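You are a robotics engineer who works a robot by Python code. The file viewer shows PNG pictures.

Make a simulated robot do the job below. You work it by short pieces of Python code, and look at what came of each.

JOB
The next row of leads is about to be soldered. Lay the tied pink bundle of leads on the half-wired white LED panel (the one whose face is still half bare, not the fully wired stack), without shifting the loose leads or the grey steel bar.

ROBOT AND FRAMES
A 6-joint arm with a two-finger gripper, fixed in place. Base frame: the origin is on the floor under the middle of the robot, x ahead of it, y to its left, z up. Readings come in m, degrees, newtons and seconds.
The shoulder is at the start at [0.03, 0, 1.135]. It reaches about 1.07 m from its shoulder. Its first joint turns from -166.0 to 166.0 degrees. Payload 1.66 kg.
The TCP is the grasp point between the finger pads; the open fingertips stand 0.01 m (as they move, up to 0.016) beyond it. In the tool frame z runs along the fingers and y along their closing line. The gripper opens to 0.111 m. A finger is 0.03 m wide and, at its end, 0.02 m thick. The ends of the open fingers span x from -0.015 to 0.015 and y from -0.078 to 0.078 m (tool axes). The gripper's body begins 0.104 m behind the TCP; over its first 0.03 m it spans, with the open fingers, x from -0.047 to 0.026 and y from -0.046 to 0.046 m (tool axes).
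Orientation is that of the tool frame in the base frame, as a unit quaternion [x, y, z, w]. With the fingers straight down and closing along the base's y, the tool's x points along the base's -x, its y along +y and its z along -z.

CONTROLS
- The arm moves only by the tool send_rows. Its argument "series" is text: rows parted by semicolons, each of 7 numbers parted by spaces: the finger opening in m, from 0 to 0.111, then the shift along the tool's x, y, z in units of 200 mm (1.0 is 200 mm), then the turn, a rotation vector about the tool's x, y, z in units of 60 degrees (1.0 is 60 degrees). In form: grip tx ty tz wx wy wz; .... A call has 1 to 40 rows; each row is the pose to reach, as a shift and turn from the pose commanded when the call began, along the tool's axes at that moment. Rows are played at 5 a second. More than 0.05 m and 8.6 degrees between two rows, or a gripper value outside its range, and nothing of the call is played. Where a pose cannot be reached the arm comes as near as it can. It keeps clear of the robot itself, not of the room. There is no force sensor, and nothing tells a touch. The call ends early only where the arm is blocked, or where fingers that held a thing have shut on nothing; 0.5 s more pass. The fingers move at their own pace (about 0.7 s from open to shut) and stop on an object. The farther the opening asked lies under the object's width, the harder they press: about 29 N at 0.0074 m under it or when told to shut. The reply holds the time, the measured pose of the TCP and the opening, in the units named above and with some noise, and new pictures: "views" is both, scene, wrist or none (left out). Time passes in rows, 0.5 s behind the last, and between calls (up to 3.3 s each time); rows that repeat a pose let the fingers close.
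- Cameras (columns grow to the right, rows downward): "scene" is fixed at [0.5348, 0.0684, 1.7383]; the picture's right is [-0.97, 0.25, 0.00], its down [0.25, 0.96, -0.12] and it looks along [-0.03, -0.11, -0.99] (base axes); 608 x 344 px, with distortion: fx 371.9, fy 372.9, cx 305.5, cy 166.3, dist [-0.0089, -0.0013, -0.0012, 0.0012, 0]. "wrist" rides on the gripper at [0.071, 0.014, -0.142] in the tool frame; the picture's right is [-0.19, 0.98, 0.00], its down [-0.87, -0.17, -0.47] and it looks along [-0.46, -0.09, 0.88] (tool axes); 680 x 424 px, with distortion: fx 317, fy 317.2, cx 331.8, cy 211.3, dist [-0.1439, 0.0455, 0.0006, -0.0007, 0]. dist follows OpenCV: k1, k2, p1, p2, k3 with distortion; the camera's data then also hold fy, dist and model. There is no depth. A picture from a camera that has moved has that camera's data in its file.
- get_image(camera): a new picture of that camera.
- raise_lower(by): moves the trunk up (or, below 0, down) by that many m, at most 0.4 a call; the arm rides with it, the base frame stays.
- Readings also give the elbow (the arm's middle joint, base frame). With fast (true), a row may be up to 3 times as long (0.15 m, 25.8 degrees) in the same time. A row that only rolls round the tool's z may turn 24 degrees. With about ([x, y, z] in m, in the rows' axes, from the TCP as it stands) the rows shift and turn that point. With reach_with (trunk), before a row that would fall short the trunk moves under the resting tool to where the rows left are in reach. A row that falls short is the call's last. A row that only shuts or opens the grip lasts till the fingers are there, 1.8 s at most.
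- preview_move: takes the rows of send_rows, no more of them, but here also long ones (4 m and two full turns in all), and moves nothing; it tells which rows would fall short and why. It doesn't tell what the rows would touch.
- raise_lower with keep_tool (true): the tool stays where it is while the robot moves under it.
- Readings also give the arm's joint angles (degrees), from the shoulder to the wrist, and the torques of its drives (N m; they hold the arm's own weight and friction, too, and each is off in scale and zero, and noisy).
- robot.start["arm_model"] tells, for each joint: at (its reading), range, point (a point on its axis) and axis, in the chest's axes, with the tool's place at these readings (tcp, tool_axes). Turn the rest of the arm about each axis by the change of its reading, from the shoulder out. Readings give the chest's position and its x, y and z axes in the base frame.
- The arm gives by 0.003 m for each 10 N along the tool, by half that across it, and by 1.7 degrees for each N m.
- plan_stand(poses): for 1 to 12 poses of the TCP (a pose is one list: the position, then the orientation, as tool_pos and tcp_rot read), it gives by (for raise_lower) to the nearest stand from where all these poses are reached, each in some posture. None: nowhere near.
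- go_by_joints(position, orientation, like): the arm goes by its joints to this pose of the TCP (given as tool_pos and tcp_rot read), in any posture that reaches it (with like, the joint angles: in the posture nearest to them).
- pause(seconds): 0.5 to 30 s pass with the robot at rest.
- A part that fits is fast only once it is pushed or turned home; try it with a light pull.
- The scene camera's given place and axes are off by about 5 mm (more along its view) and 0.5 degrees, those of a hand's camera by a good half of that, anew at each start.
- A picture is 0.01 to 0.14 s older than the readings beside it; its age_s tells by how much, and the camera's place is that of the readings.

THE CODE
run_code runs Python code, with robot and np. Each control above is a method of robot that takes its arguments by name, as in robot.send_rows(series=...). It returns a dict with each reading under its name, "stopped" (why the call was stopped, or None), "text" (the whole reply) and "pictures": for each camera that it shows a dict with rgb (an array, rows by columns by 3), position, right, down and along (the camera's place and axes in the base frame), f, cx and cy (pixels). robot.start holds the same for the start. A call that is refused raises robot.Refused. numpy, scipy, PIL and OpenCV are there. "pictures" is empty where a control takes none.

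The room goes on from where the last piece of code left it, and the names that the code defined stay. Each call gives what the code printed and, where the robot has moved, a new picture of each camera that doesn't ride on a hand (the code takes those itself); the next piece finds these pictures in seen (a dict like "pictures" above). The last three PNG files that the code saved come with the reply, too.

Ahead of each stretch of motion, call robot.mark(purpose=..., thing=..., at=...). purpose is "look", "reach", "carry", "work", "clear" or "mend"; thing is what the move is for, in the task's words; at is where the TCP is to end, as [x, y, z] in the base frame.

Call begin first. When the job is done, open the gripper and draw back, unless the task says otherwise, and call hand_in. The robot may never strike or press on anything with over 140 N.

Request:
begin()

```text
The code runs in /workdir/runs/start0.
t: 0.0
tool_pos: [0.3662, -0.2665, 1.0015]
tcp_rot: [0.0, 1.0, 0.001, 0.0]
grip_width: 0.1109
joint angles: [38.4, 13.3, 0.0, 135.7, 0.0, 90.0, -38.4]
joint torques: [-0.14, -13.22, 1.74, -12.28, -0.02, 0.04, -0.01]
elbow: [0.0959, -0.0556, 1.4978]
trunk travel left (down, up): [-0.132, 0.458]
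chest position: [-0.0008, -0.0004, 1.1353]
chest axes: [[1.0, -0.0002, 0.0], [0.0002, 1.0, 0.0], [0.0, 0.0, 1.0]]
at 0 s; pictures: scene
```

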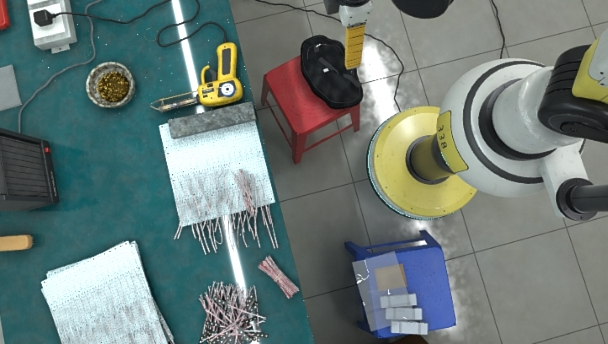

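```python
import numpy as np, cv2
from PIL import Image
print({k:v for k,v in robot.start.items() if k not in('pictures',)})
s=robot.get_image(camera='scene'); w=robot.get_image(camera='wrist')
S=s['pictures']['scene']; W=w['pictures']['wrist']
print({k:v for k,v in S.items() if k!='rgb'}); print({k:v for k,v in W.items() if k!='rgb'})
Image.fromarray(S['rgb']).resize((1824,1032),Image.BICUBIC).save('s0.png')
Image.fromarray(S['rgb'][80:344,130:330]).resize((1000,1320),Image.BICUBIC).save('s0c.png')
Image.fromarray(W['rgb']).resize((1360,848),Image.BICUBIC).save('w0.png')
```

```text
{'stopped': None, 'text': 't: 0.0\ntool_pos: [0.3662, -0.2665, 1.0015]\ntcp_rot: [0.0, 1.0, 0.001, 0.0]\ngrip_width: 0.1109\njoint angles: [38.4, 13.3, 0.0, 135.7, 0.0, 90.0, -38.4]\njoint torques: [-0.14, -13.22, 1.74, -12.28, -0.02, 0.04, -0.01]\nelbow: [0.0959, -0.0556, 1.4978]\ntrunk travel left (down, up): [-0.132, 0.458]\nchest position: [-0.0008, -0.0004, 1.1353]\nchest axes: [[1.0, -0.0002, 0.0], [0.0002, 1.0, 0.0], [0.0, 0.0, 1.0]]', 't': 0.0, 'tool_pos': [0.3662, -0.2665, 1.0015], 'tcp_rot': [0.0, 1.0, 0.001, 0.0], 'grip_width': 0.1109, 'joint angles': [38.4, 13.3, 0.0, 135.7, 0.0, 90.0, -38.4], 'joint torques': [-0.14, -13.22, 1.74, -12.28, -0.02, 0.04, -0.01], 'elbow': [0.0959, -0.0556, 1.4978], 'trunk travel left (down, up)': [-0.132, 0.458], 'chest position': [-0.0008, -0.0004, 1.1353], 'chest axes': [[1.0, -0.0002, 0.0], [0.0002, 1.0, 0.0], [0.0, 0.0, 1.0]], 'arm_model': {'at': [38.4, 13.34, 0.0, 135.69, -0.01, 90.0, -38.39], 'range': [[-164.0, 164.0], [-52.0, 84.0], [0.0, 0.0], [28.0, 167.0], [-164.0, 164.0], [-115.0, 115.0], [-172.0, 172.0]], 'point': [[0.03, 0.0, -0.1675], [0.03, 0.0, 0.0], [0.0503, -0.0161, 0.1093], [0.0977, -0.0536, 0.3643], [0.2869, -0.2036, 0.117], [0.3652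, -0.2657, 0.117], [0.3652, -0.2657, 0.052]], 'axis': [[0.0, 0.0, -1.0], [0.0, 0.0, 0.0], [0.0, 0.0, 0.0], [0.0, 0.0, 0.0], [0.7837, -0.6212, 0.0], [0.6212, 0.7837, -0.0001], [0.0, -0.0001, -1.0]], 'slides': [False, False, False, False, False, False, False], 'tcp': [0.3652, -0.2657, -0.1329], 'tool_axes': [[-1.0, 0.0002, 0.0], [0.0002, 1.0, -0.0001], [0.0, -0.0001, -1.0]]}}
{'position': array([0.5348, 0.0684, 1.7383]), 'right': array([-0.9673,  0.2537,  0.    ]), 'down': array([ 0.252 ,  0.9608, -0.1159]), 'along': array([-0.0294, -0.1121, -0.9933]), 'f': 371.9, 'cx': 305.5, 'cy': 166.3, 'fy': 372.9, 'dist': array([-0.0089, -0.0013, -0.0012,  0.0012,  0.    ]), 'model': 'radial', 'age_s': 0.026}
{'position': array([ 0.2944, -0.2514,  1.1435]), 'right': array([ 1.901e-01,  9.817e-01, -8.000e-04]), 'down': array([ 0.8655, -0.1672,  0.4723]), 'along': array([ 0.4636, -0.0905, -0.8815]), 'f': 317.0, 'cx': 331.8, 'cy': 211.3, 'fy': 317.2, 'dist': array([-0.1439,  0.0455,  0.0006, -0.0007,  0.    ]), 'model': 'radial', 'age_s': 0.026}
at 0 s; pictures: s0.png, s0c.png, w0.png
```

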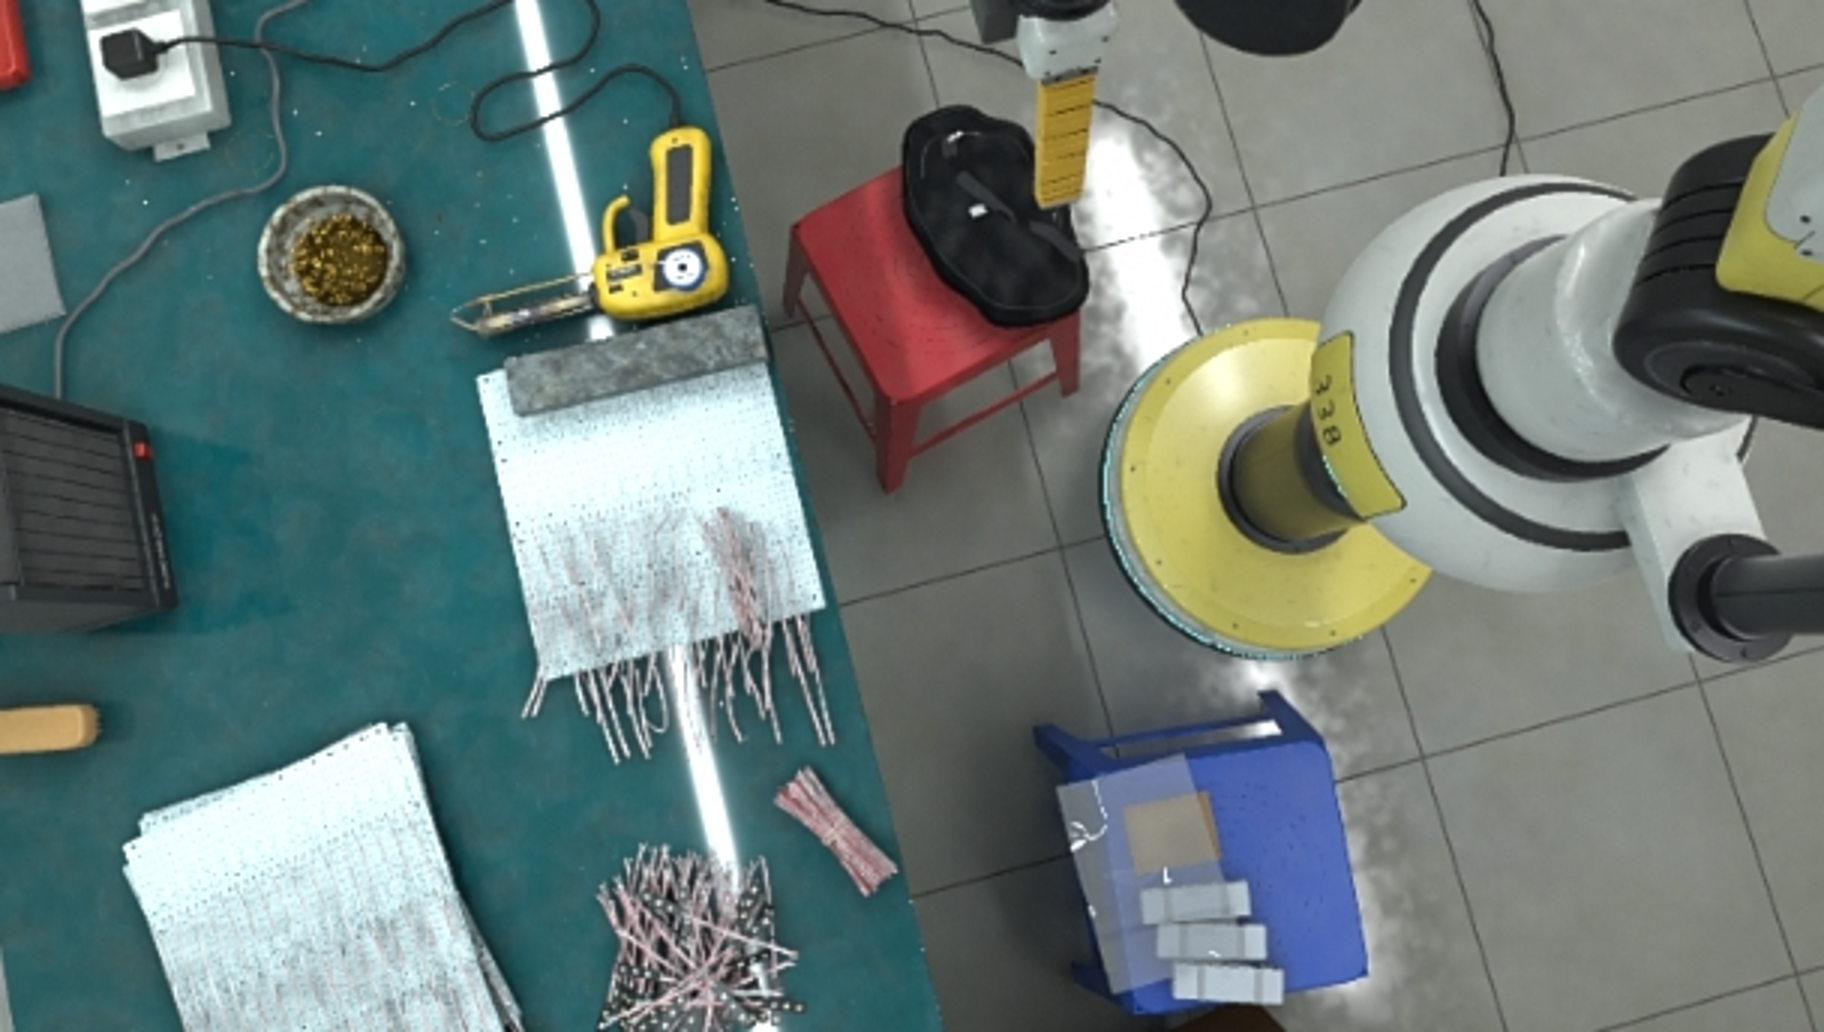

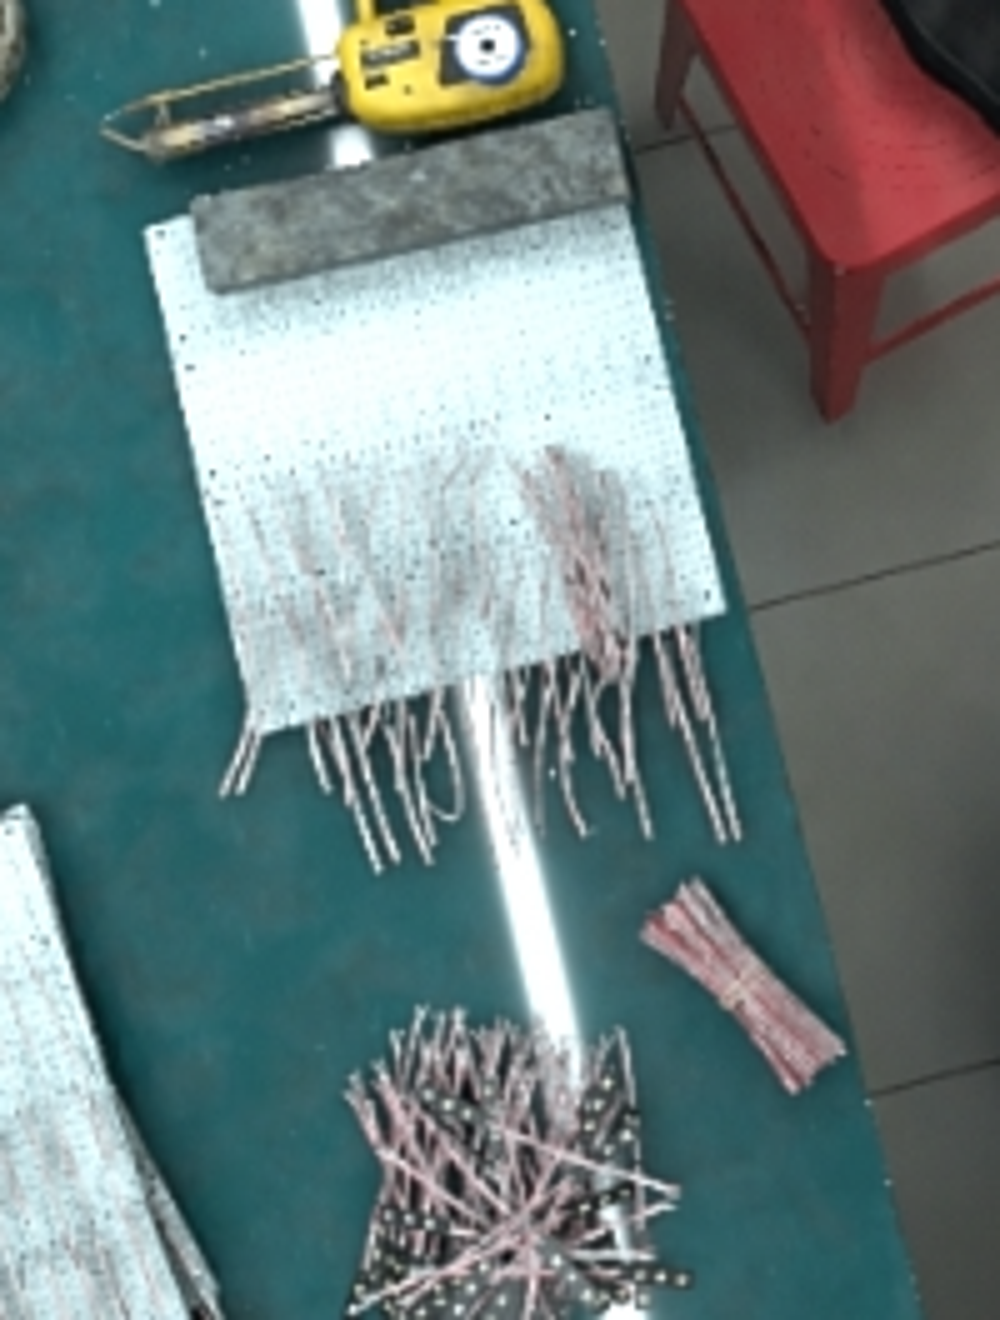

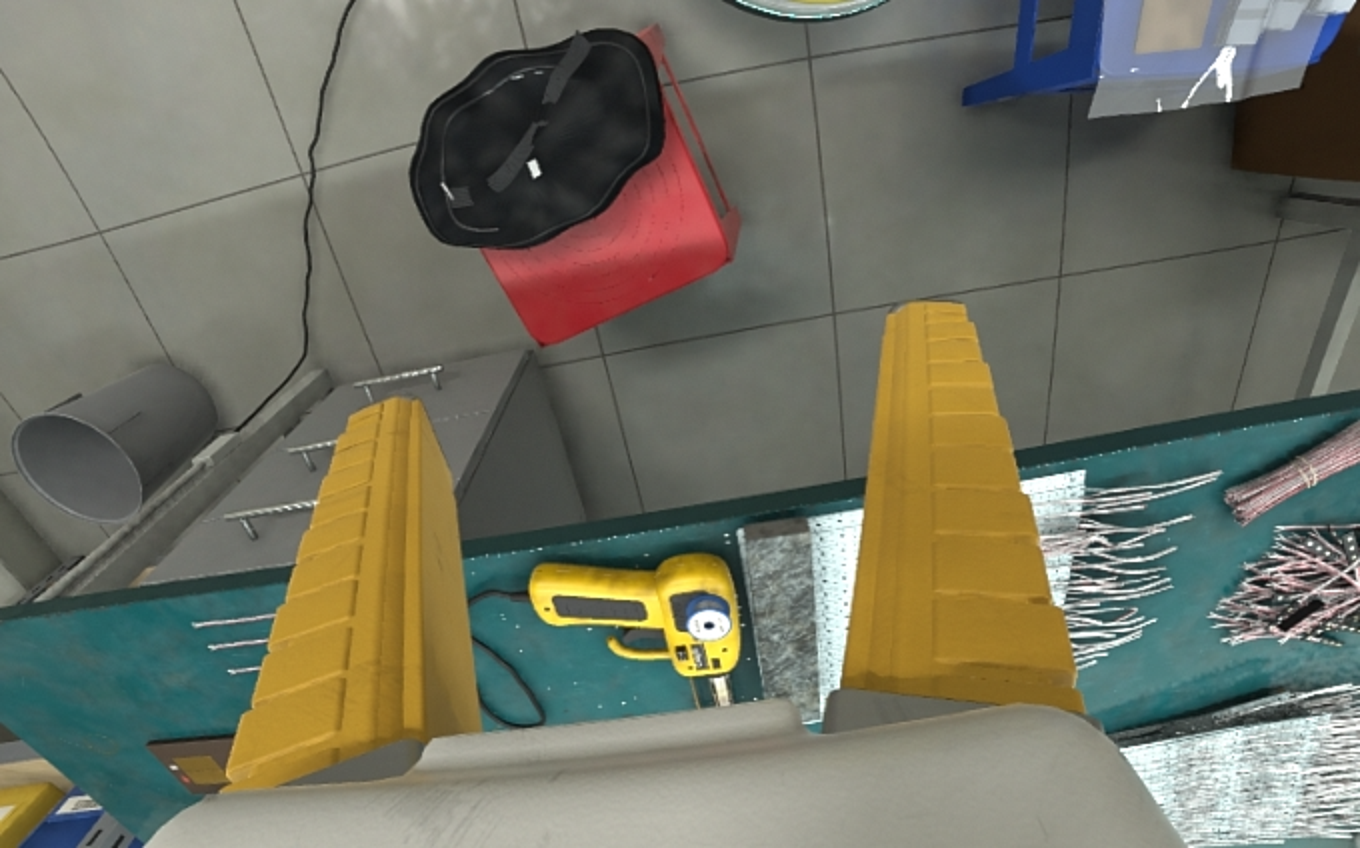

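```python
from scipy.spatial.transform import Rotation as R
def ray(C,u,v):
    K=np.array([[C['f'],0,C['cx']],[0,C['fy'],C['cy']],[0,0,1]])
    p=cv2.undistortPointsIter(np.array([[[u,v]]],float),K,np.array(C['dist']),None,None,(3,100,1e-9))[0,0]
    d=p[0]*np.array(C['right'])+p[1]*np.array(C['down'])+np.array(C['along'])
    return np.array(C['position']),d/np.linalg.norm(d)
def onz(C,u,v,z):
    o,d=ray(C,u,v); return o+d*(z-o[2])/d[2]
def proj(C,P):
    K=np.array([[C['f'],0,C['cx']],[0,C['fy'],C['cy']],[0,0,1]])
    M=np.array([C['right'],C['down'],C['along']])
    q=(np.atleast_2d(P)-C['position'])@M.T
    return cv2.projectPoints(q,np.zeros(3),np.zeros(3),K,np.array(C['dist']))[0][:,0]
def tri(*rs):
    A=np.zeros((3,3));b=np.zeros(3)
    for o,d in rs:
        M=np.eye(3)-np.outer(d,d);A+=M;b+=M@o
    p=np.linalg.solve(A,b)
    return p.round(4),[round(float(np.linalg.norm(np.cross(p-o,d))),4) for o,d in rs]
def avg(cam,n=8):
    L=[robot.get_image(camera=cam)['pictures'][cam] for i in range(n)]
    C=dict(L[0]); C['rgb']=np.mean([l['rgb'].astype(float) for l in L],0).round().astype(np.uint8)
    for k in('position','right','down','along'): C[k]=np.mean([l[k] for l in L],0)
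    return C
def crop(C,x0,y0,x1,y1,k,fn):
    Image.fromarray(C['rgb'][y0:y1,x0:x1]).resize(((x1-x0)*k,(y1-y0)*k),Image.BICUBIC).save(fn)
sc=lambda X,Y:((X+.5)/5-.5+130,(Y+.5)/5-.5+80)
wc=lambda X,Y:((X+.5)/2-.5,(Y+.5)/2-.5)
for n,a,b in [('corner',(725,611),(1086,471)),('tie',(738,990),(1305,470)),('dial',(487,45),(708,625)),('lead',(738,840),(1221,473)),('lead2',(648,838),(1192,517)),('barcorner',(610,110),(745,536))]:
    print(n,tri(ray(S,*sc(*a)),ray(W,*wc(*b))))
S=avg('scene');W=avg('wrist')
crop(S,240,240,320,320,12,'a.png'); crop(W,520,180,680,340,7,'b.png'); crop(S,150,90,290,260,7,'c.png')
```

```text
corner (array([0.6087, 0.0274, 0.7465]), [0.0002, 0.0002])
tie (array([0.6476, 0.2201, 0.7498]), [0.003, 0.003])
dial (array([ 0.6538, -0.2871,  0.7971]), [0.0001, 0.0001])
lead (array([0.631 , 0.1443, 0.7522]), [0.0001, 0.0001])
lead2 (array([0.6763, 0.1319, 0.7488]), [0.0005, 0.0005])
barcorner (array([ 0.6023, -0.2485,  0.7618]), [0.0002, 0.0002])
at 0 s; pictures: a.png, b.png, c.png
```

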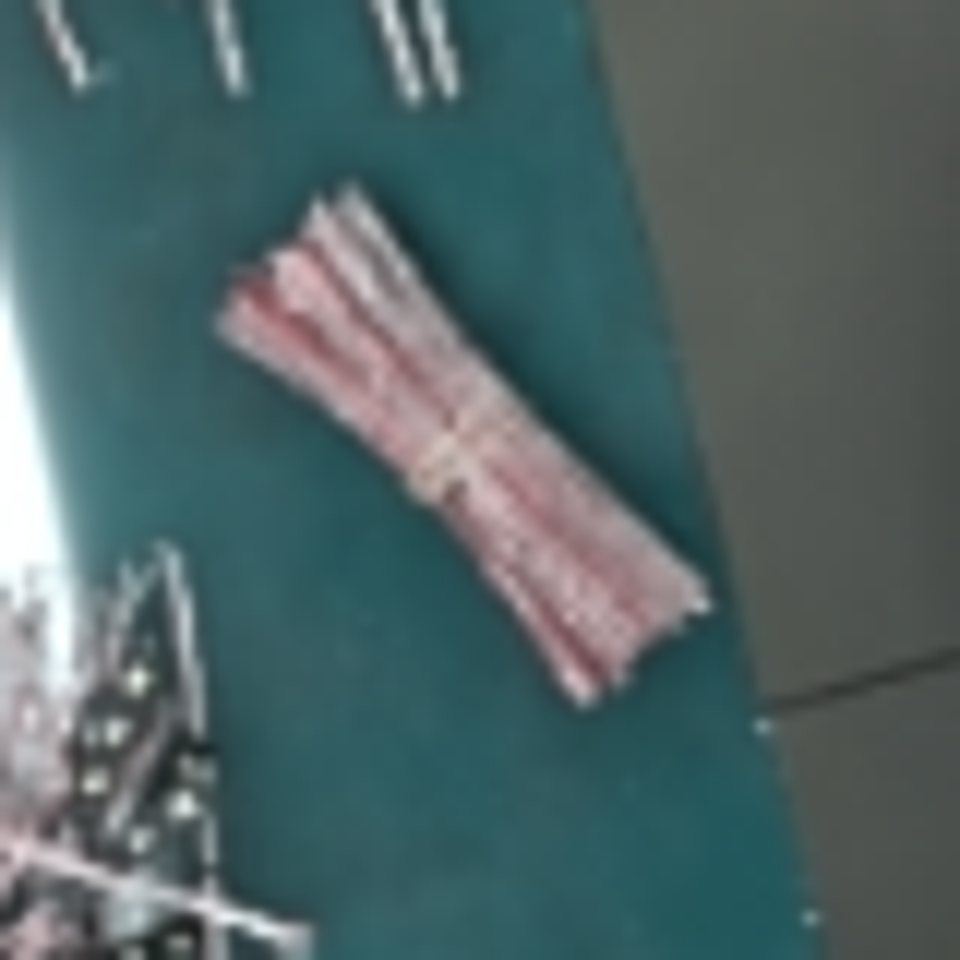

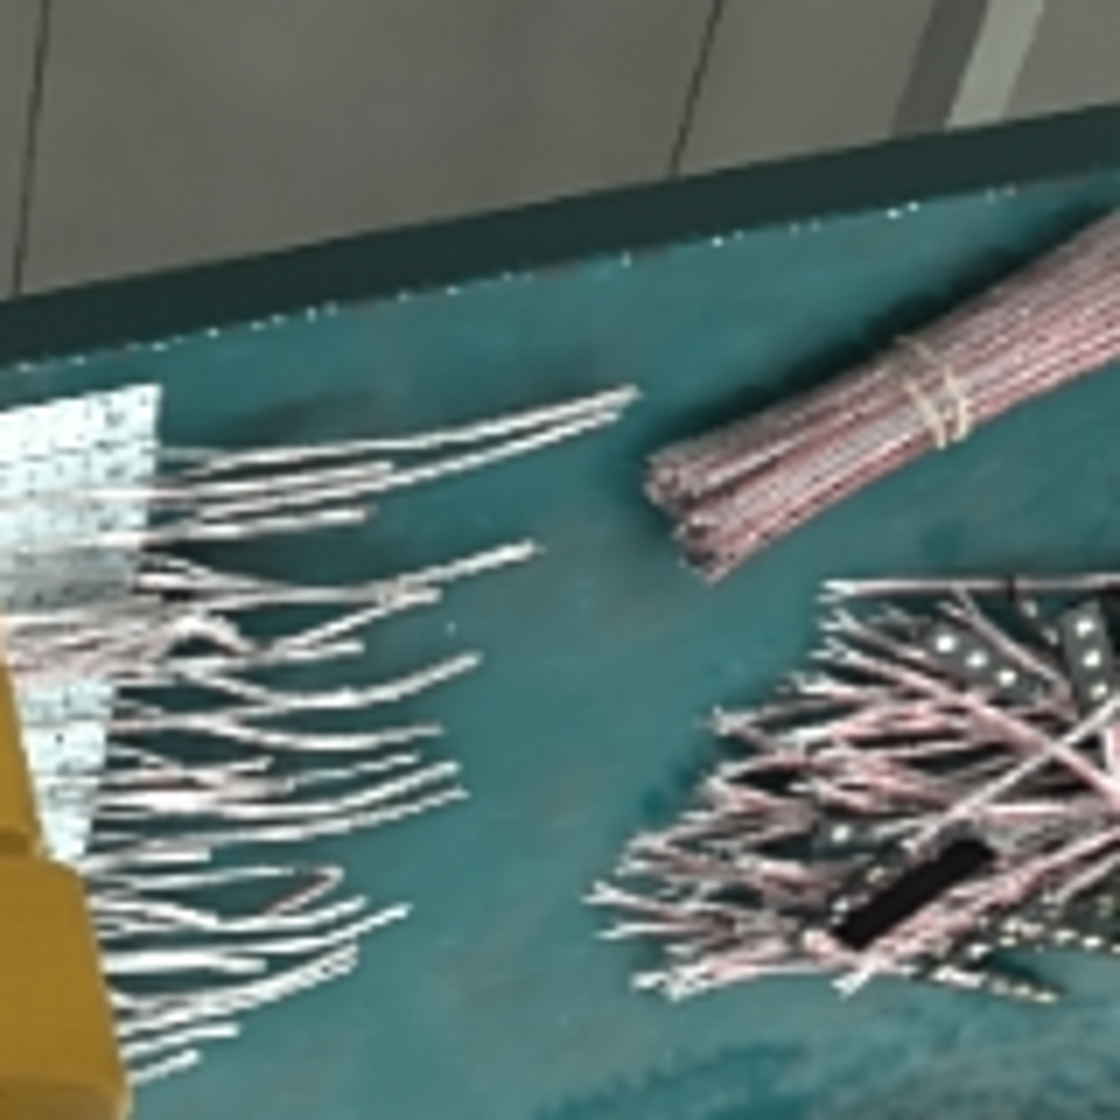

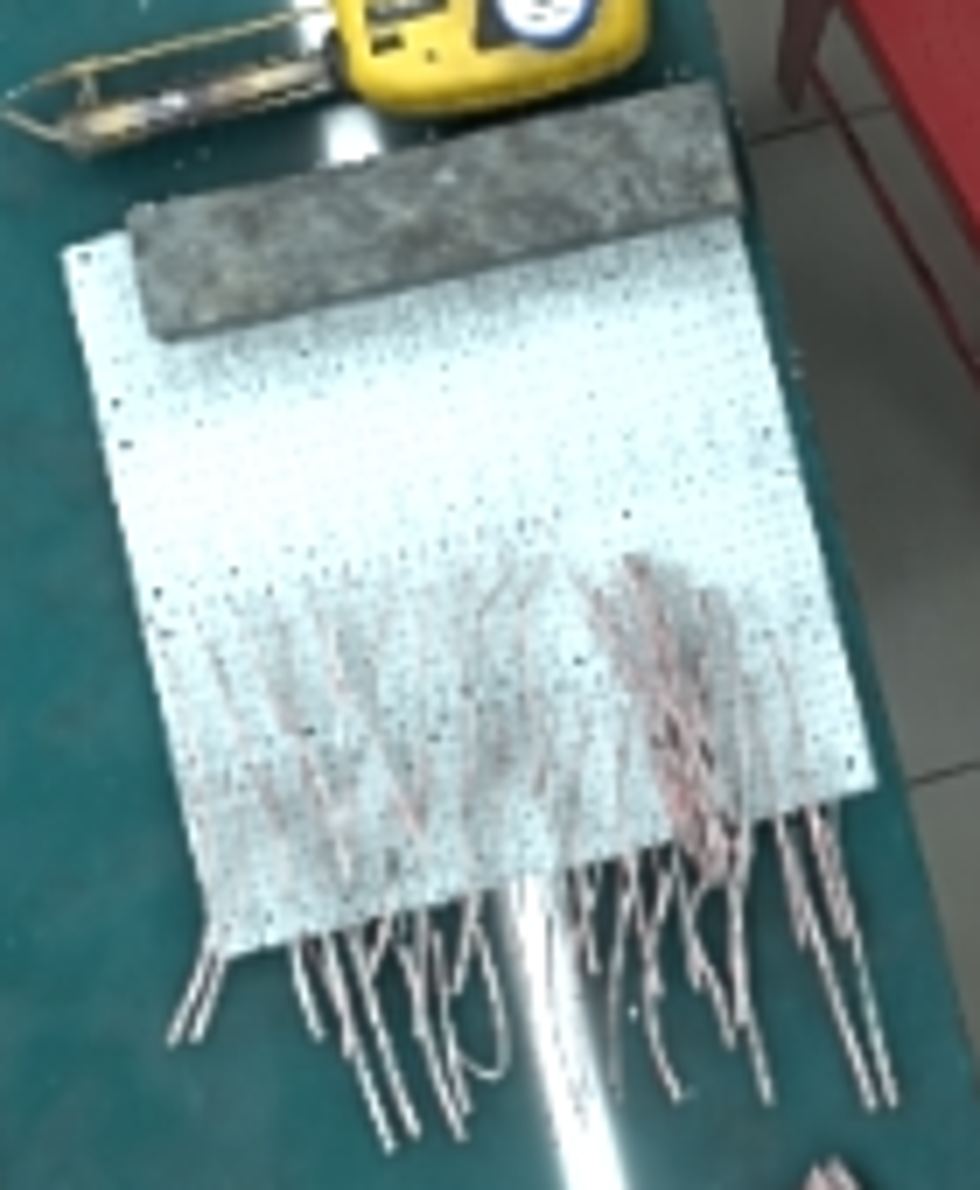

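```python
cc=lambda x0,y0,k:(lambda X,Y:((X+.5)/k-.5+x0,(Y+.5)/k-.5+y0))
a=cc(240,240,12); c=cc(150,90,7); b=cc(520,180,7)
for n,p in dict(e1a=(222,325),e1b=(352,187),e2a=(585,705),e2b=(708,600),tieL=(420,497),tieR=(505,400),heap=(165,545),heap2=(212,770),heap3=(305,940),edge=(765,725),edge2=(600,20),lead=(450,98)).items():
    print(n,onz(S,*a(*p),0.755 if 'edge' not in n else .745).round(4))
for n,p in dict(c1=(62,252),c2=(228,957),c3=(875,783),bar1=(165,345),bar2=(742,215),loose=(635,555),loose2=(570,570),l3=(510,550),l4=(320,600),l5=(205,625)).items():
    print(n,onz(S,*c(*p),0.747).round(4))
print(tri(ray(S,*a(222,325)),ray(W,*b(712,580))),tri(ray(S,*a(352,187)),ray(W,*b(648,470))))
# top-down ortho
def ortho(C,x0,x1,y0,y1,z,res,fn):
    xs=np.arange(x1,x0,-res); ys=np.arange(y1,y0,-res)
    X,Y=np.meshgrid(xs,ys,indexing='ij')
    uv=proj(C,np.c_[X.ravel(),Y.ravel(),np.full(X.size,z)]).reshape(*X.shape,2).astype(np.float32)
    im=cv2.remap(C['rgb'],uv[...,0],uv[...,1],cv2.INTER_CUBIC)
    for x in np.arange(np.ceil(x0*20)/20,x1,.05):
        for y in np.arange(np.ceil(y0*20)/20,y1,.05):
            cv2.circle(im,(int(round((y1-y)/res)),int(round((x1-x)/res))),2,(255,0,0),-1)
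        cv2.putText(im,'%.2f'%x,(2,int((x1-x)/res)),0,.45,(255,255,0),1)
    for y in np.arange(np.ceil(y0*20)/20,y1,.05): cv2.putText(im,'%.2f'%y,(int((y1-y)/res)-15,12),0,.45,(255,255,0),1)
    Image.fromarray(im).save(fn); return im
ortho(S,.55,.95,-.32,.4,.75,.0005,'o.png');
```

```text
e1a [0.6906 0.1783 0.755 ]
e1b [0.6563 0.1571 0.755 ]
e2a [0.6346 0.2747 0.755 ]
e2b [0.6037 0.2603 0.755 ]
tieL [0.6581 0.224  0.755 ]
tieR [0.6354 0.2089 0.755 ]
heap [0.7135 0.2199 0.755 ]
heap2 [0.715  0.2677 0.755 ]
heap3 [0.7043 0.3065 0.755 ]
edge [0.5992 0.2907 0.745 ]
edge2 [0.5962 0.137  0.745 ]
lead [0.6312 0.1442 0.755 ]
c1 [ 0.865  -0.2527  0.747 ]
c2 [0.861  0.0278 0.747 ]
c3 [0.6087 0.0263 0.747 ]
bar1 [ 0.8339 -0.2067  0.747 ]
bar2 [ 0.6051 -0.1997  0.747 ]
loose [ 0.6765 -0.0812  0.747 ]
loose2 [ 0.702  -0.0819  0.747 ]
l3 [ 0.7225 -0.0952  0.747 ]
l4 [ 0.7975 -0.0949  0.747 ]
l5 [ 0.8423 -0.0968  0.747 ]
(array([0.6908, 0.1783, 0.754 ]), [0.0001, 0.0001]) (array([0.6573, 0.1576, 0.7482]), [0.0001, 0.0001])
at 0 s; pictures: o.png
```

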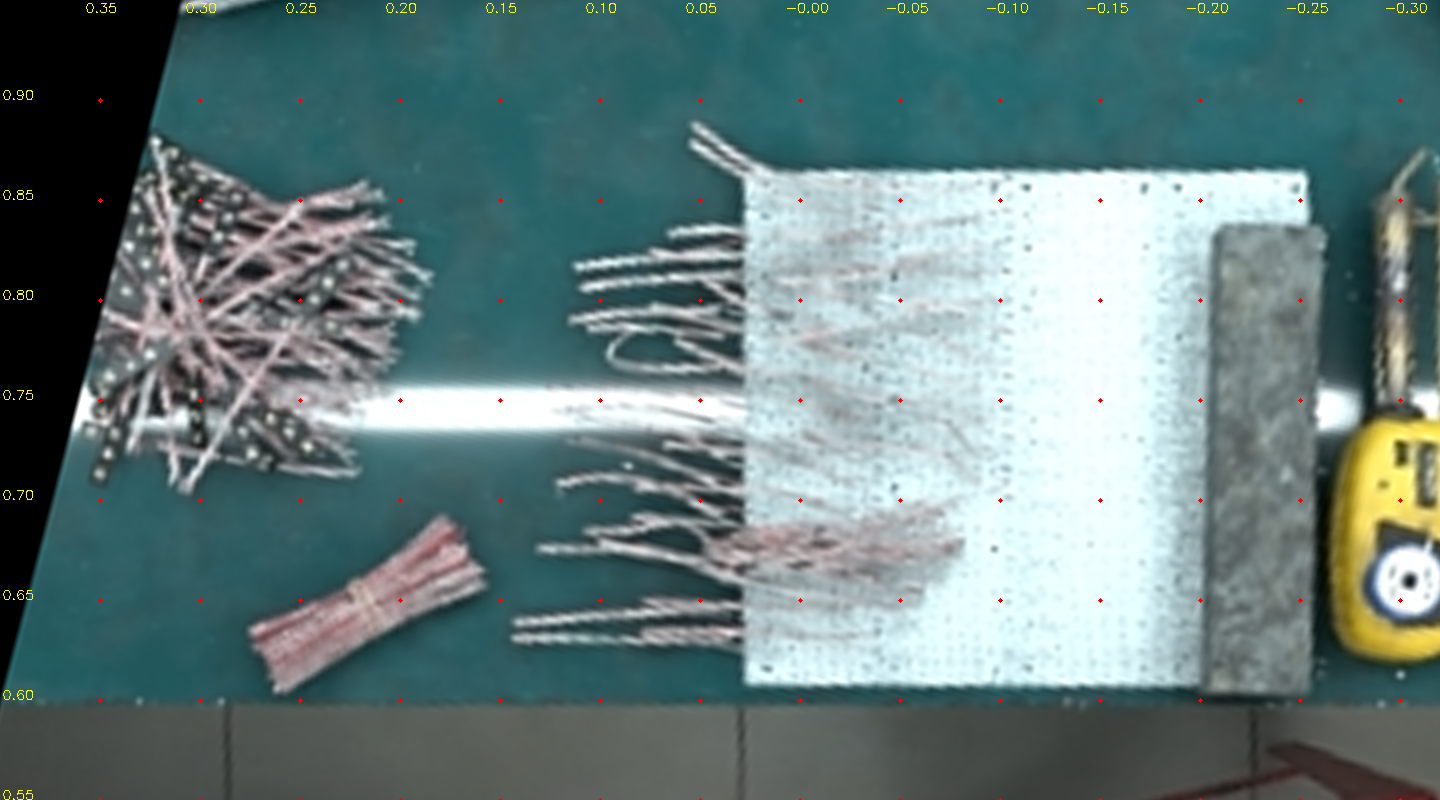

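```python
R0=R.from_quat([0,1,0,0])
def down(yaw): return R.from_euler('z',yaw,degrees=True)*R0
cur=dict(p=np.array(robot.start['tool_pos']),r=R.from_quat(robot.start['tcp_rot']),g=0.111)
def rows(poses):
    out=[];lp,lr=cur['p'],cur['r'];mx=[0,0]
    for p,r,g in poses:
        t=cur['r'].inv().apply(np.array(p)-cur['p'])/.2
        w=np.degrees((cur['r'].inv()*r).as_rotvec())/60
        mx=[max(mx[0],np.linalg.norm(p-lp)),max(mx[1],np.degrees((lr.inv()*r).magnitude()))];lp,lr=np.array(p),r
        out.append(' '.join('%.5f'%v for v in [g,*t,*w]))
    print(len(out),'rows, max step',np.round(mx,4))
    return '; '.join(out)
def play(poses,**k):
    res=robot.send_rows(series=rows(poses),**k)
    cur.update(p=np.array(poses[-1][0]),r=poses[-1][1],g=poses[-1][2]); print(res['text']); return res
ease=lambda s:0.5-0.5*np.cos(np.pi*np.clip(s,0,1))
def bez(ctrl,n):
    ctrl=np.array(ctrl,float);t=np.linspace(0,1,1000)[:,None]
    from math import comb
    m=len(ctrl)-1;P=sum(comb(m,i)*t**i*(1-t)**(m-i)*ctrl[i] for i in range(m+1))
    L=np.r_[0,np.cumsum(np.linalg.norm(np.diff(P,axis=0),axis=1))]
    s=ease(np.arange(1,n+1)/n)
    return np.array([np.interp(s*L[-1],L,P[:,i]) for i in range(3)]).T,s
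def slerp(a,b,s): return a*R.from_rotvec((a.inv()*b).as_rotvec()*s)
rg=down(-61.4); pre=np.array([0.6465,0.2175,0.84])
print(robot.plan_stand(poses=[[*pre,*rg.as_quat()],[.6465,.2175,.76,*rg.as_quat()],[.735,-.147,.76,*R0.as_quat()],[.735,-.147,.9,*R0.as_quat()]])['text'])
P,s=bez([cur['p'],[0.62,0.17,0.98],pre],22)
poses=[(p,slerp(cur['r'],rg,si),0.111+(0.062-0.111)*min(1,max(0,(i-5)/10))) for i,(p,si) in enumerate(zip(P,s))]
print(robot.preview_move(series=rows(poses))['text'])
print(robot.preview_move(series=rows([(pre,rg,.06),(np.array([.6465,.2175,.76]),rg,.06),(pre,rg,.06),(np.array([.735,-.147,.85]),R0,.06),(np.array([.735,-.147,.76]),R0,.06)]))['text'])
```

```text
by: 0.0
22 rows, max step [0.0429 4.3691]
every row is in reach
5 rows, max step [ 0.5822 61.4001]
every row is in reach
at 0 s; pictures: scene
```

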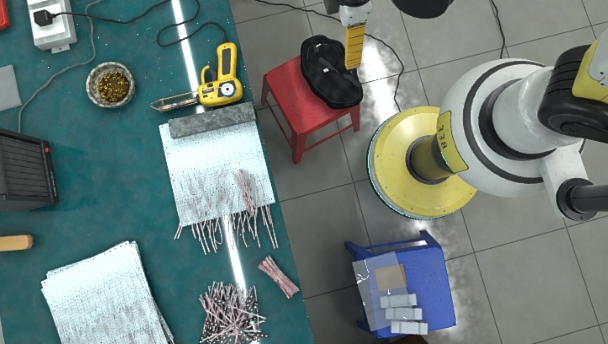

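```python
robot.mark(purpose='reach',thing='tied pink bundle of leads',at=[0.6465,0.2175,0.762])
res=play(poses)
W1=avg('wrist',4); S1=avg('scene',4)
crop(W1,0,0,680,424,2,'w1.png')
```

```text
22 rows, max step [0.0429 4.3691]
t: 4.7
tool_pos: [0.6438, 0.2171, 0.8397]
tcp_rot: [0.509, 0.861, -0.003, 0.0]
grip_width: 0.0628
joint angles: [-19.6, 57.0, 0.0, 136.2, -0.3, 90.2, 80.8]
joint torques: [-0.11, -27.07, 2.37, -12.04, 0.18, -0.05, -0.08]
elbow: [0.3296, 0.1054, 1.3375]
joints allow a turn about the tool's z of: [90.0, -250.0]
trunk travel left (down, up): [-0.132, 0.458]
chest position: [-0.0006, -0.0002, 1.1353]
chest axes: [[1.0, 0.0, -0.0001], [0.0, 1.0, -0.0001], [0.0001, 0.0001, 1.0]]
at 5 s; pictures: scene, w1.png
```

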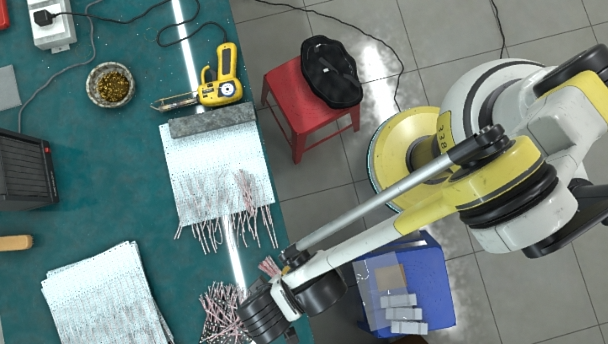

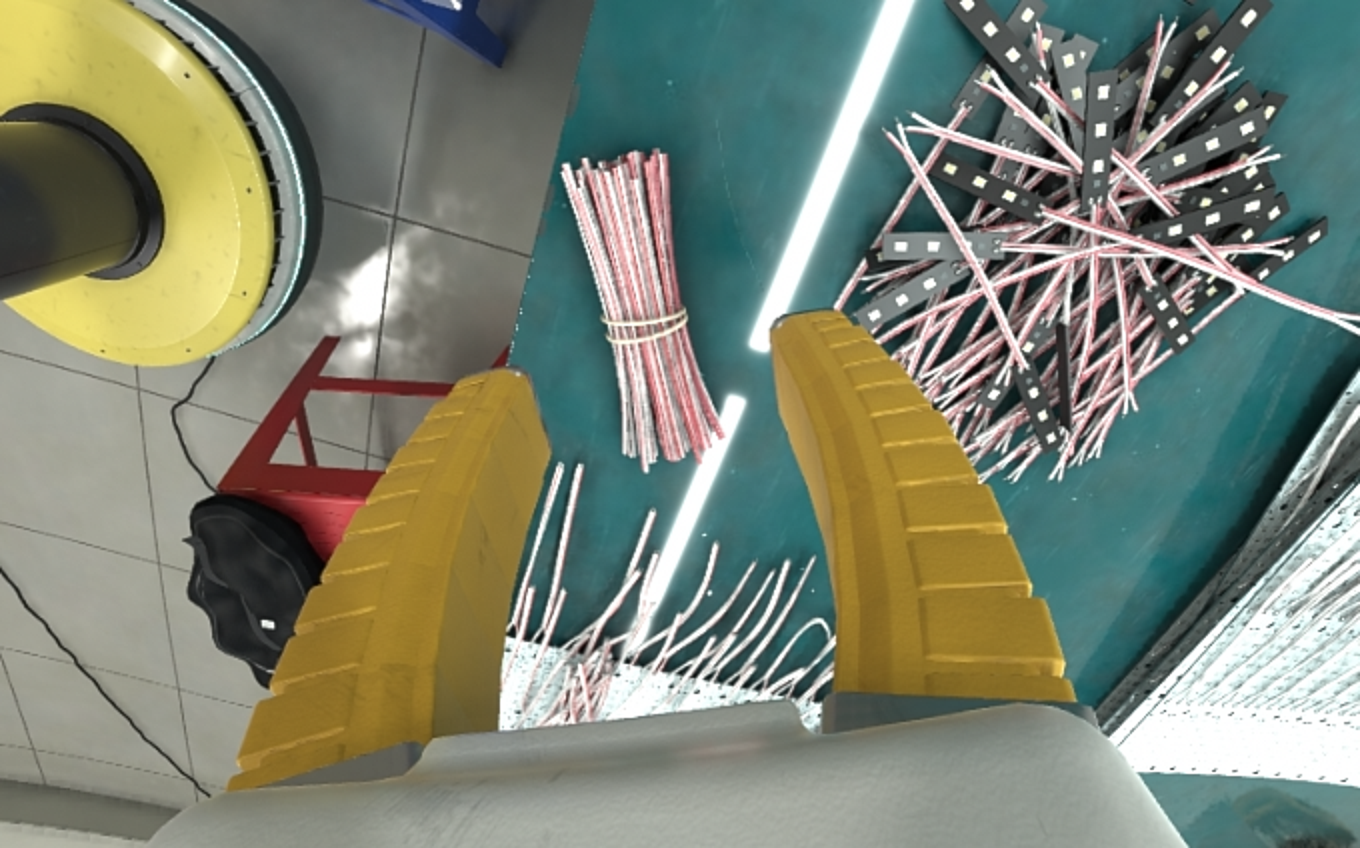

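```python
print({k:v for k,v in W1.items() if k!='rgb'})
for n,ps,pw,p1 in [('lead1',a(450,98),b(637,392),(561,465)),('lead1b',a(413,102),b(622,413),(580,465)),('lead2',a(237,93),b(540,548),(653,510)),('lead3',a(85,88),b(480,658),(716,544)),('heap',a(165,545),b(818,590),None),('speck',c(633,1013),b(452,627),(709,593)),('e1a',a(222,325),b(712,580),(724,436)),('tie',a(462,447),b(940,385),(646,333))]:
    rs=[ray(S,*ps),ray(W,*pw)]
    if p1:
        r1=ray(W1,*wc(*p1)); print(n,tri(*rs,r1),'| W,W1',tri(rs[1],r1),'| S,W1',tri(rs[0],r1))
for z in(.755,.765):
  for n,p in dict(tl=(604,330),tr=(687,318),a=(563,166),b=(667,151),c=(624,456),d=(724,436)).items(): print(z,n,onz(W1,*wc(*p),z).round(4))
ortho(W1,.57,.77,.08,.32,.757,.00025,'o1.png');ortho(W,.57,.77,.08,.32,.757,.00025,'o0.png')
crop(W1,250,60,400,310,6,'a.png')
```

```text
{'position': array([0.623 , 0.2867, 0.9801]), 'right': array([ 0.9515,  0.3077, -0.0037]), 'down': array([ 0.2722, -0.8361,  0.4762]), 'along': array([ 0.1434, -0.4542, -0.8793]), 'f': 317.0, 'cx': 331.8, 'cy': 211.3, 'fy': 317.2, 'dist': array([-0.1439,  0.0455,  0.0006, -0.0007,  0.    ]), 'model': 'radial', 'age_s': 0.05}
lead1 (array([0.6273, 0.1417, 0.7574]), [0.0043, 0.0019, 0.0033]) | W,W1 (array([0.6248, 0.1393, 0.7574]), [0.0003, 0.0003]) | S,W1 (array([0.6274, 0.1438, 0.7646]), [0.0029, 0.0029])
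lead1b (array([0.6352, 0.1416, 0.7543]), [0.0043, 0.0016, 0.0032]) | W,W1 (array([0.6326, 0.1399, 0.7545]), [0.0004, 0.0004]) | S,W1 (array([0.6354, 0.1429, 0.7596]), [0.0033, 0.0033])
lead2 (array([0.6715, 0.1295, 0.7548]), [0.0045, 0.0015, 0.0036]) | W,W1 (array([0.6687, 0.1276, 0.7552]), [0.0004, 0.0004]) | S,W1 (array([0.6712, 0.1309, 0.7595]), [0.0037, 0.0037])
lead3 (array([0.7036, 0.1205, 0.7553]), [0.0039, 0.0014, 0.003]) | W,W1 (array([0.701 , 0.1191, 0.7558]), [0.0, 0.0]) | S,W1 (array([0.7034, 0.1213, 0.7584]), [0.0033, 0.0033])
speck (array([0.703 , 0.0969, 0.7604]), [0.0161, 0.0192, 0.0036]) | W,W1 (array([0.6951, 0.1044, 0.7634]), [0.0103, 0.0103]) | S,W1 (array([0.7137, 0.0858, 0.7509]), [0.0035, 0.0035])
e1a (array([0.6872, 0.1754, 0.758 ]), [0.0038, 0.0012, 0.0035]) | W,W1 (array([0.685 , 0.1733, 0.7584]), [0.0012, 0.0012]) | S,W1 (array([0.686 , 0.1767, 0.7631]), [0.0033, 0.0033])
tie (array([0.6412, 0.212 , 0.7617]), [0.0057, 0.0051, 0.0044]) | W,W1 (array([0.6379, 0.2093, 0.762 ]), [0.0033, 0.0033]) | S,W1 (array([0.6419, 0.2129, 0.7774]), [0.0023, 0.0023])
0.755 tl [0.626  0.2013 0.755 ]
0.755 tr [0.6541 0.2153 0.755 ]
0.755 a [0.5967 0.2541 0.755 ]
0.755 b [0.6288 0.2693 0.755 ]
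0.755 c [0.6486 0.1505 0.755 ]
0.755 d [0.6848 0.1723 0.755 ]
0.765 tl [0.6259 0.2051 0.765 ]
0.765 tr [0.6528 0.2185 0.765 ]
0.765 a [0.5979 0.2555 0.765 ]
0.765 b [0.6285 0.2701 0.765 ]
0.765 c [0.6475 0.1565 0.765 ]
0.765 d [0.6821 0.1774 0.765 ]
at 5 s; pictures: o1.png, o0.png, a.png
```

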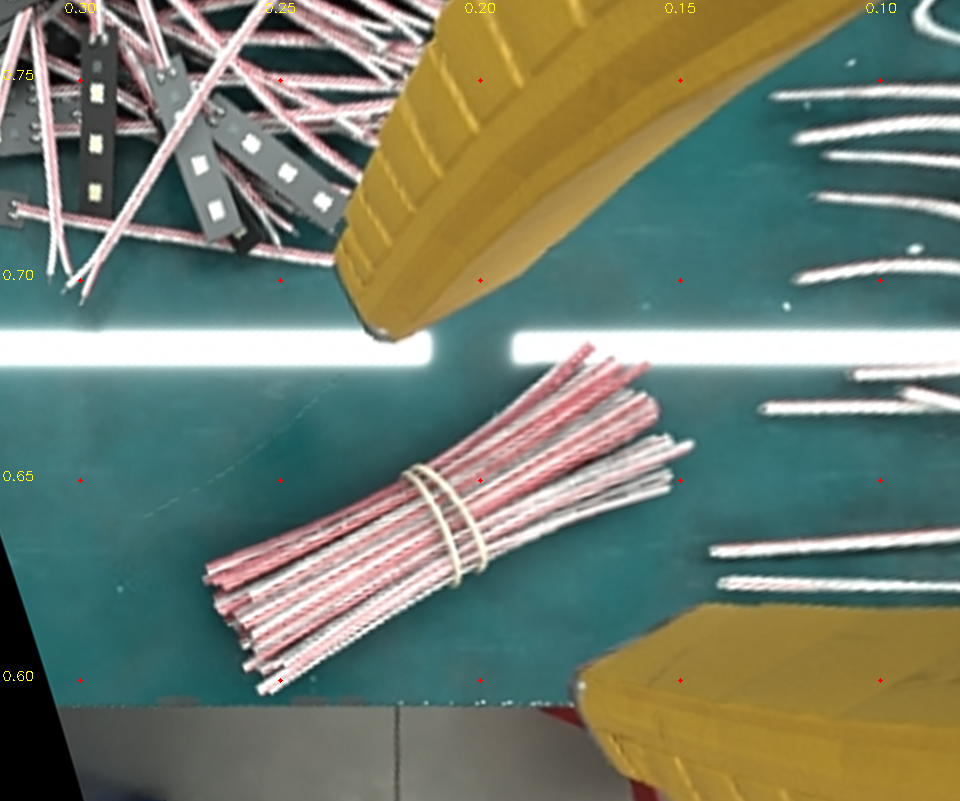

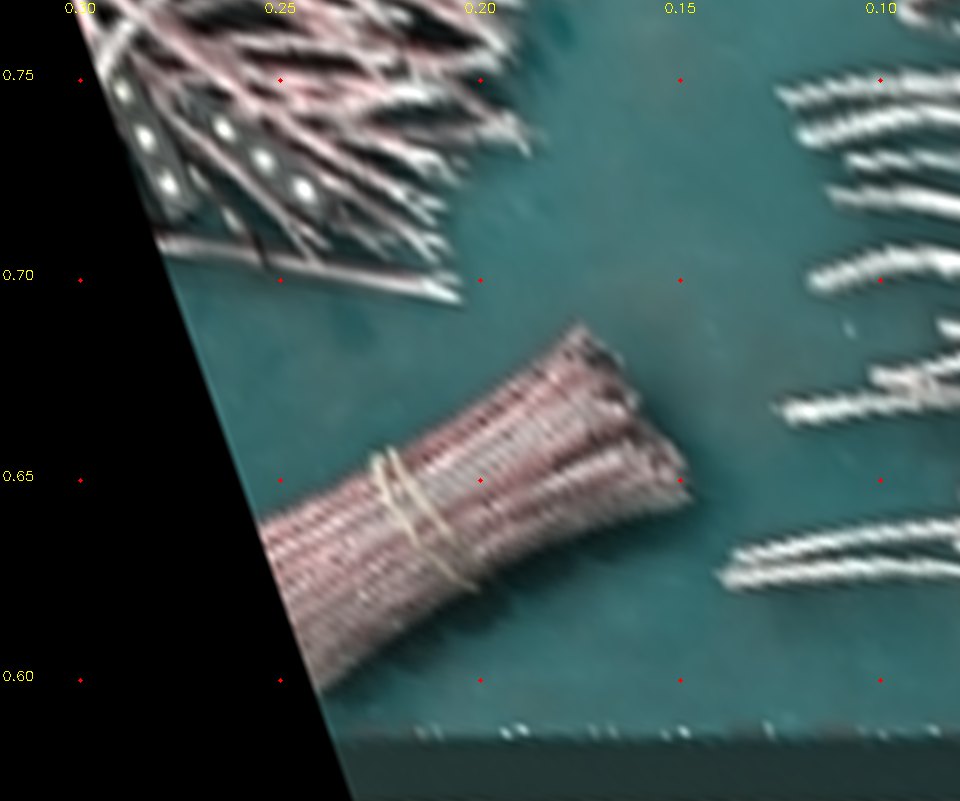

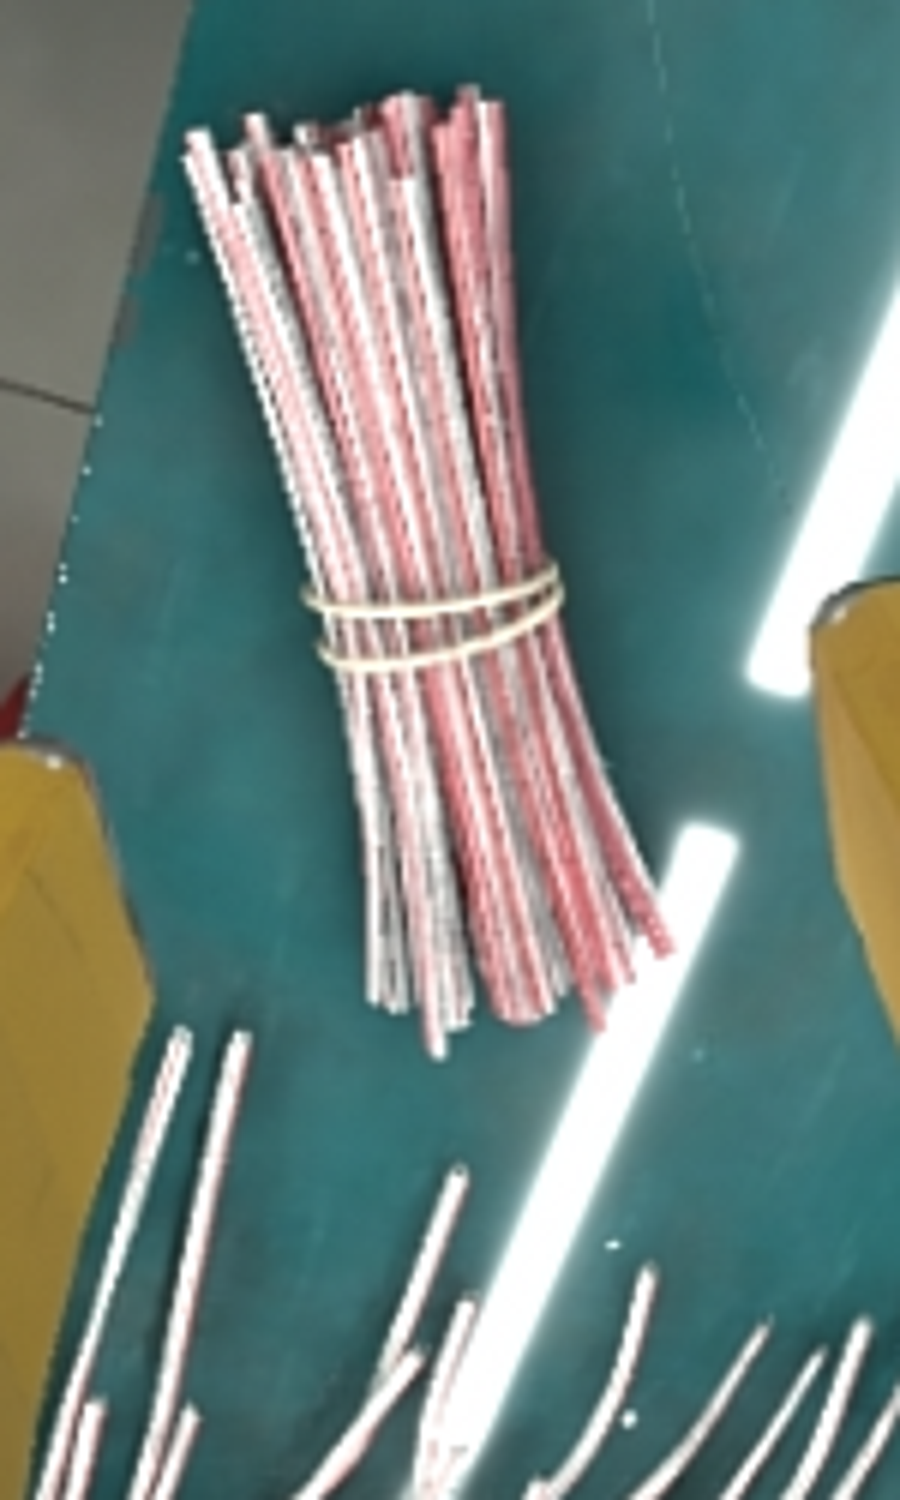

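```python
rr=robot.get_image(camera='wrist'); print(rr['text'])
tp=np.array(res['tool_pos']);tr=R.from_quat(res['tcp_rot'])
im=np.array(Image.fromarray(W1['rgb'][120:280,200:460]).resize((1560,960),Image.BICUBIC))
M=np.array([W1['right'],W1['down'],W1['along']])
tp2=W1['position']-tr.apply([.071,.014,-.142]);print(tp2)
for x in(-.015,0,.015):
  for y in(-.0314,.0314):
    for z,col in((0,(255,0,0)),(.015,(0,0,255))):
        u=proj(W1,tp2+tr.apply([x,y,z]))[0]; cv2.circle(im,(int((u[0]-200+.5)*6),int((u[1]-120+.5)*6)),4,col,-1)
Image.fromarray(im).save('a.png')
s3=cc(0,0,3)
for p in[(1059,547),(1422,757),(1254,210),(912,18)]:
    P_=onz(S,*s3(*p),0);print(p,P_.round(3),(proj(W,P_)[0]+.5)*2,(proj(W1,P_)[0]+.5)*2)
ortho(W,.57,.9,0,.4,.748,.0004,'o0.png');ortho(W1,.57,.9,0,.4,.748,.0004,'o1.png');
```

```text
taken
[0.64452619 0.21701248 0.83839159]
(1059, 547) [ 0.288 -0.     0.   ] [814.83146021  64.91055086] [404.25970341 218.37258753]
(1422, 757) [-0.163  0.451  0.   ] [1156.57571977 -436.82173142] [  59.67952853 -287.82635372]
(1254, 210) [-0.162 -0.445  0.   ] [ 473.20117903 -200.82669646] [144.83210096 387.00843011]
(912, 18) [ 0.29  -0.903  0.   ] [307.31983707 180.90773288] [360.45413367 619.57153447]
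at 5 s; pictures: a.png, o0.png, o1.png
```

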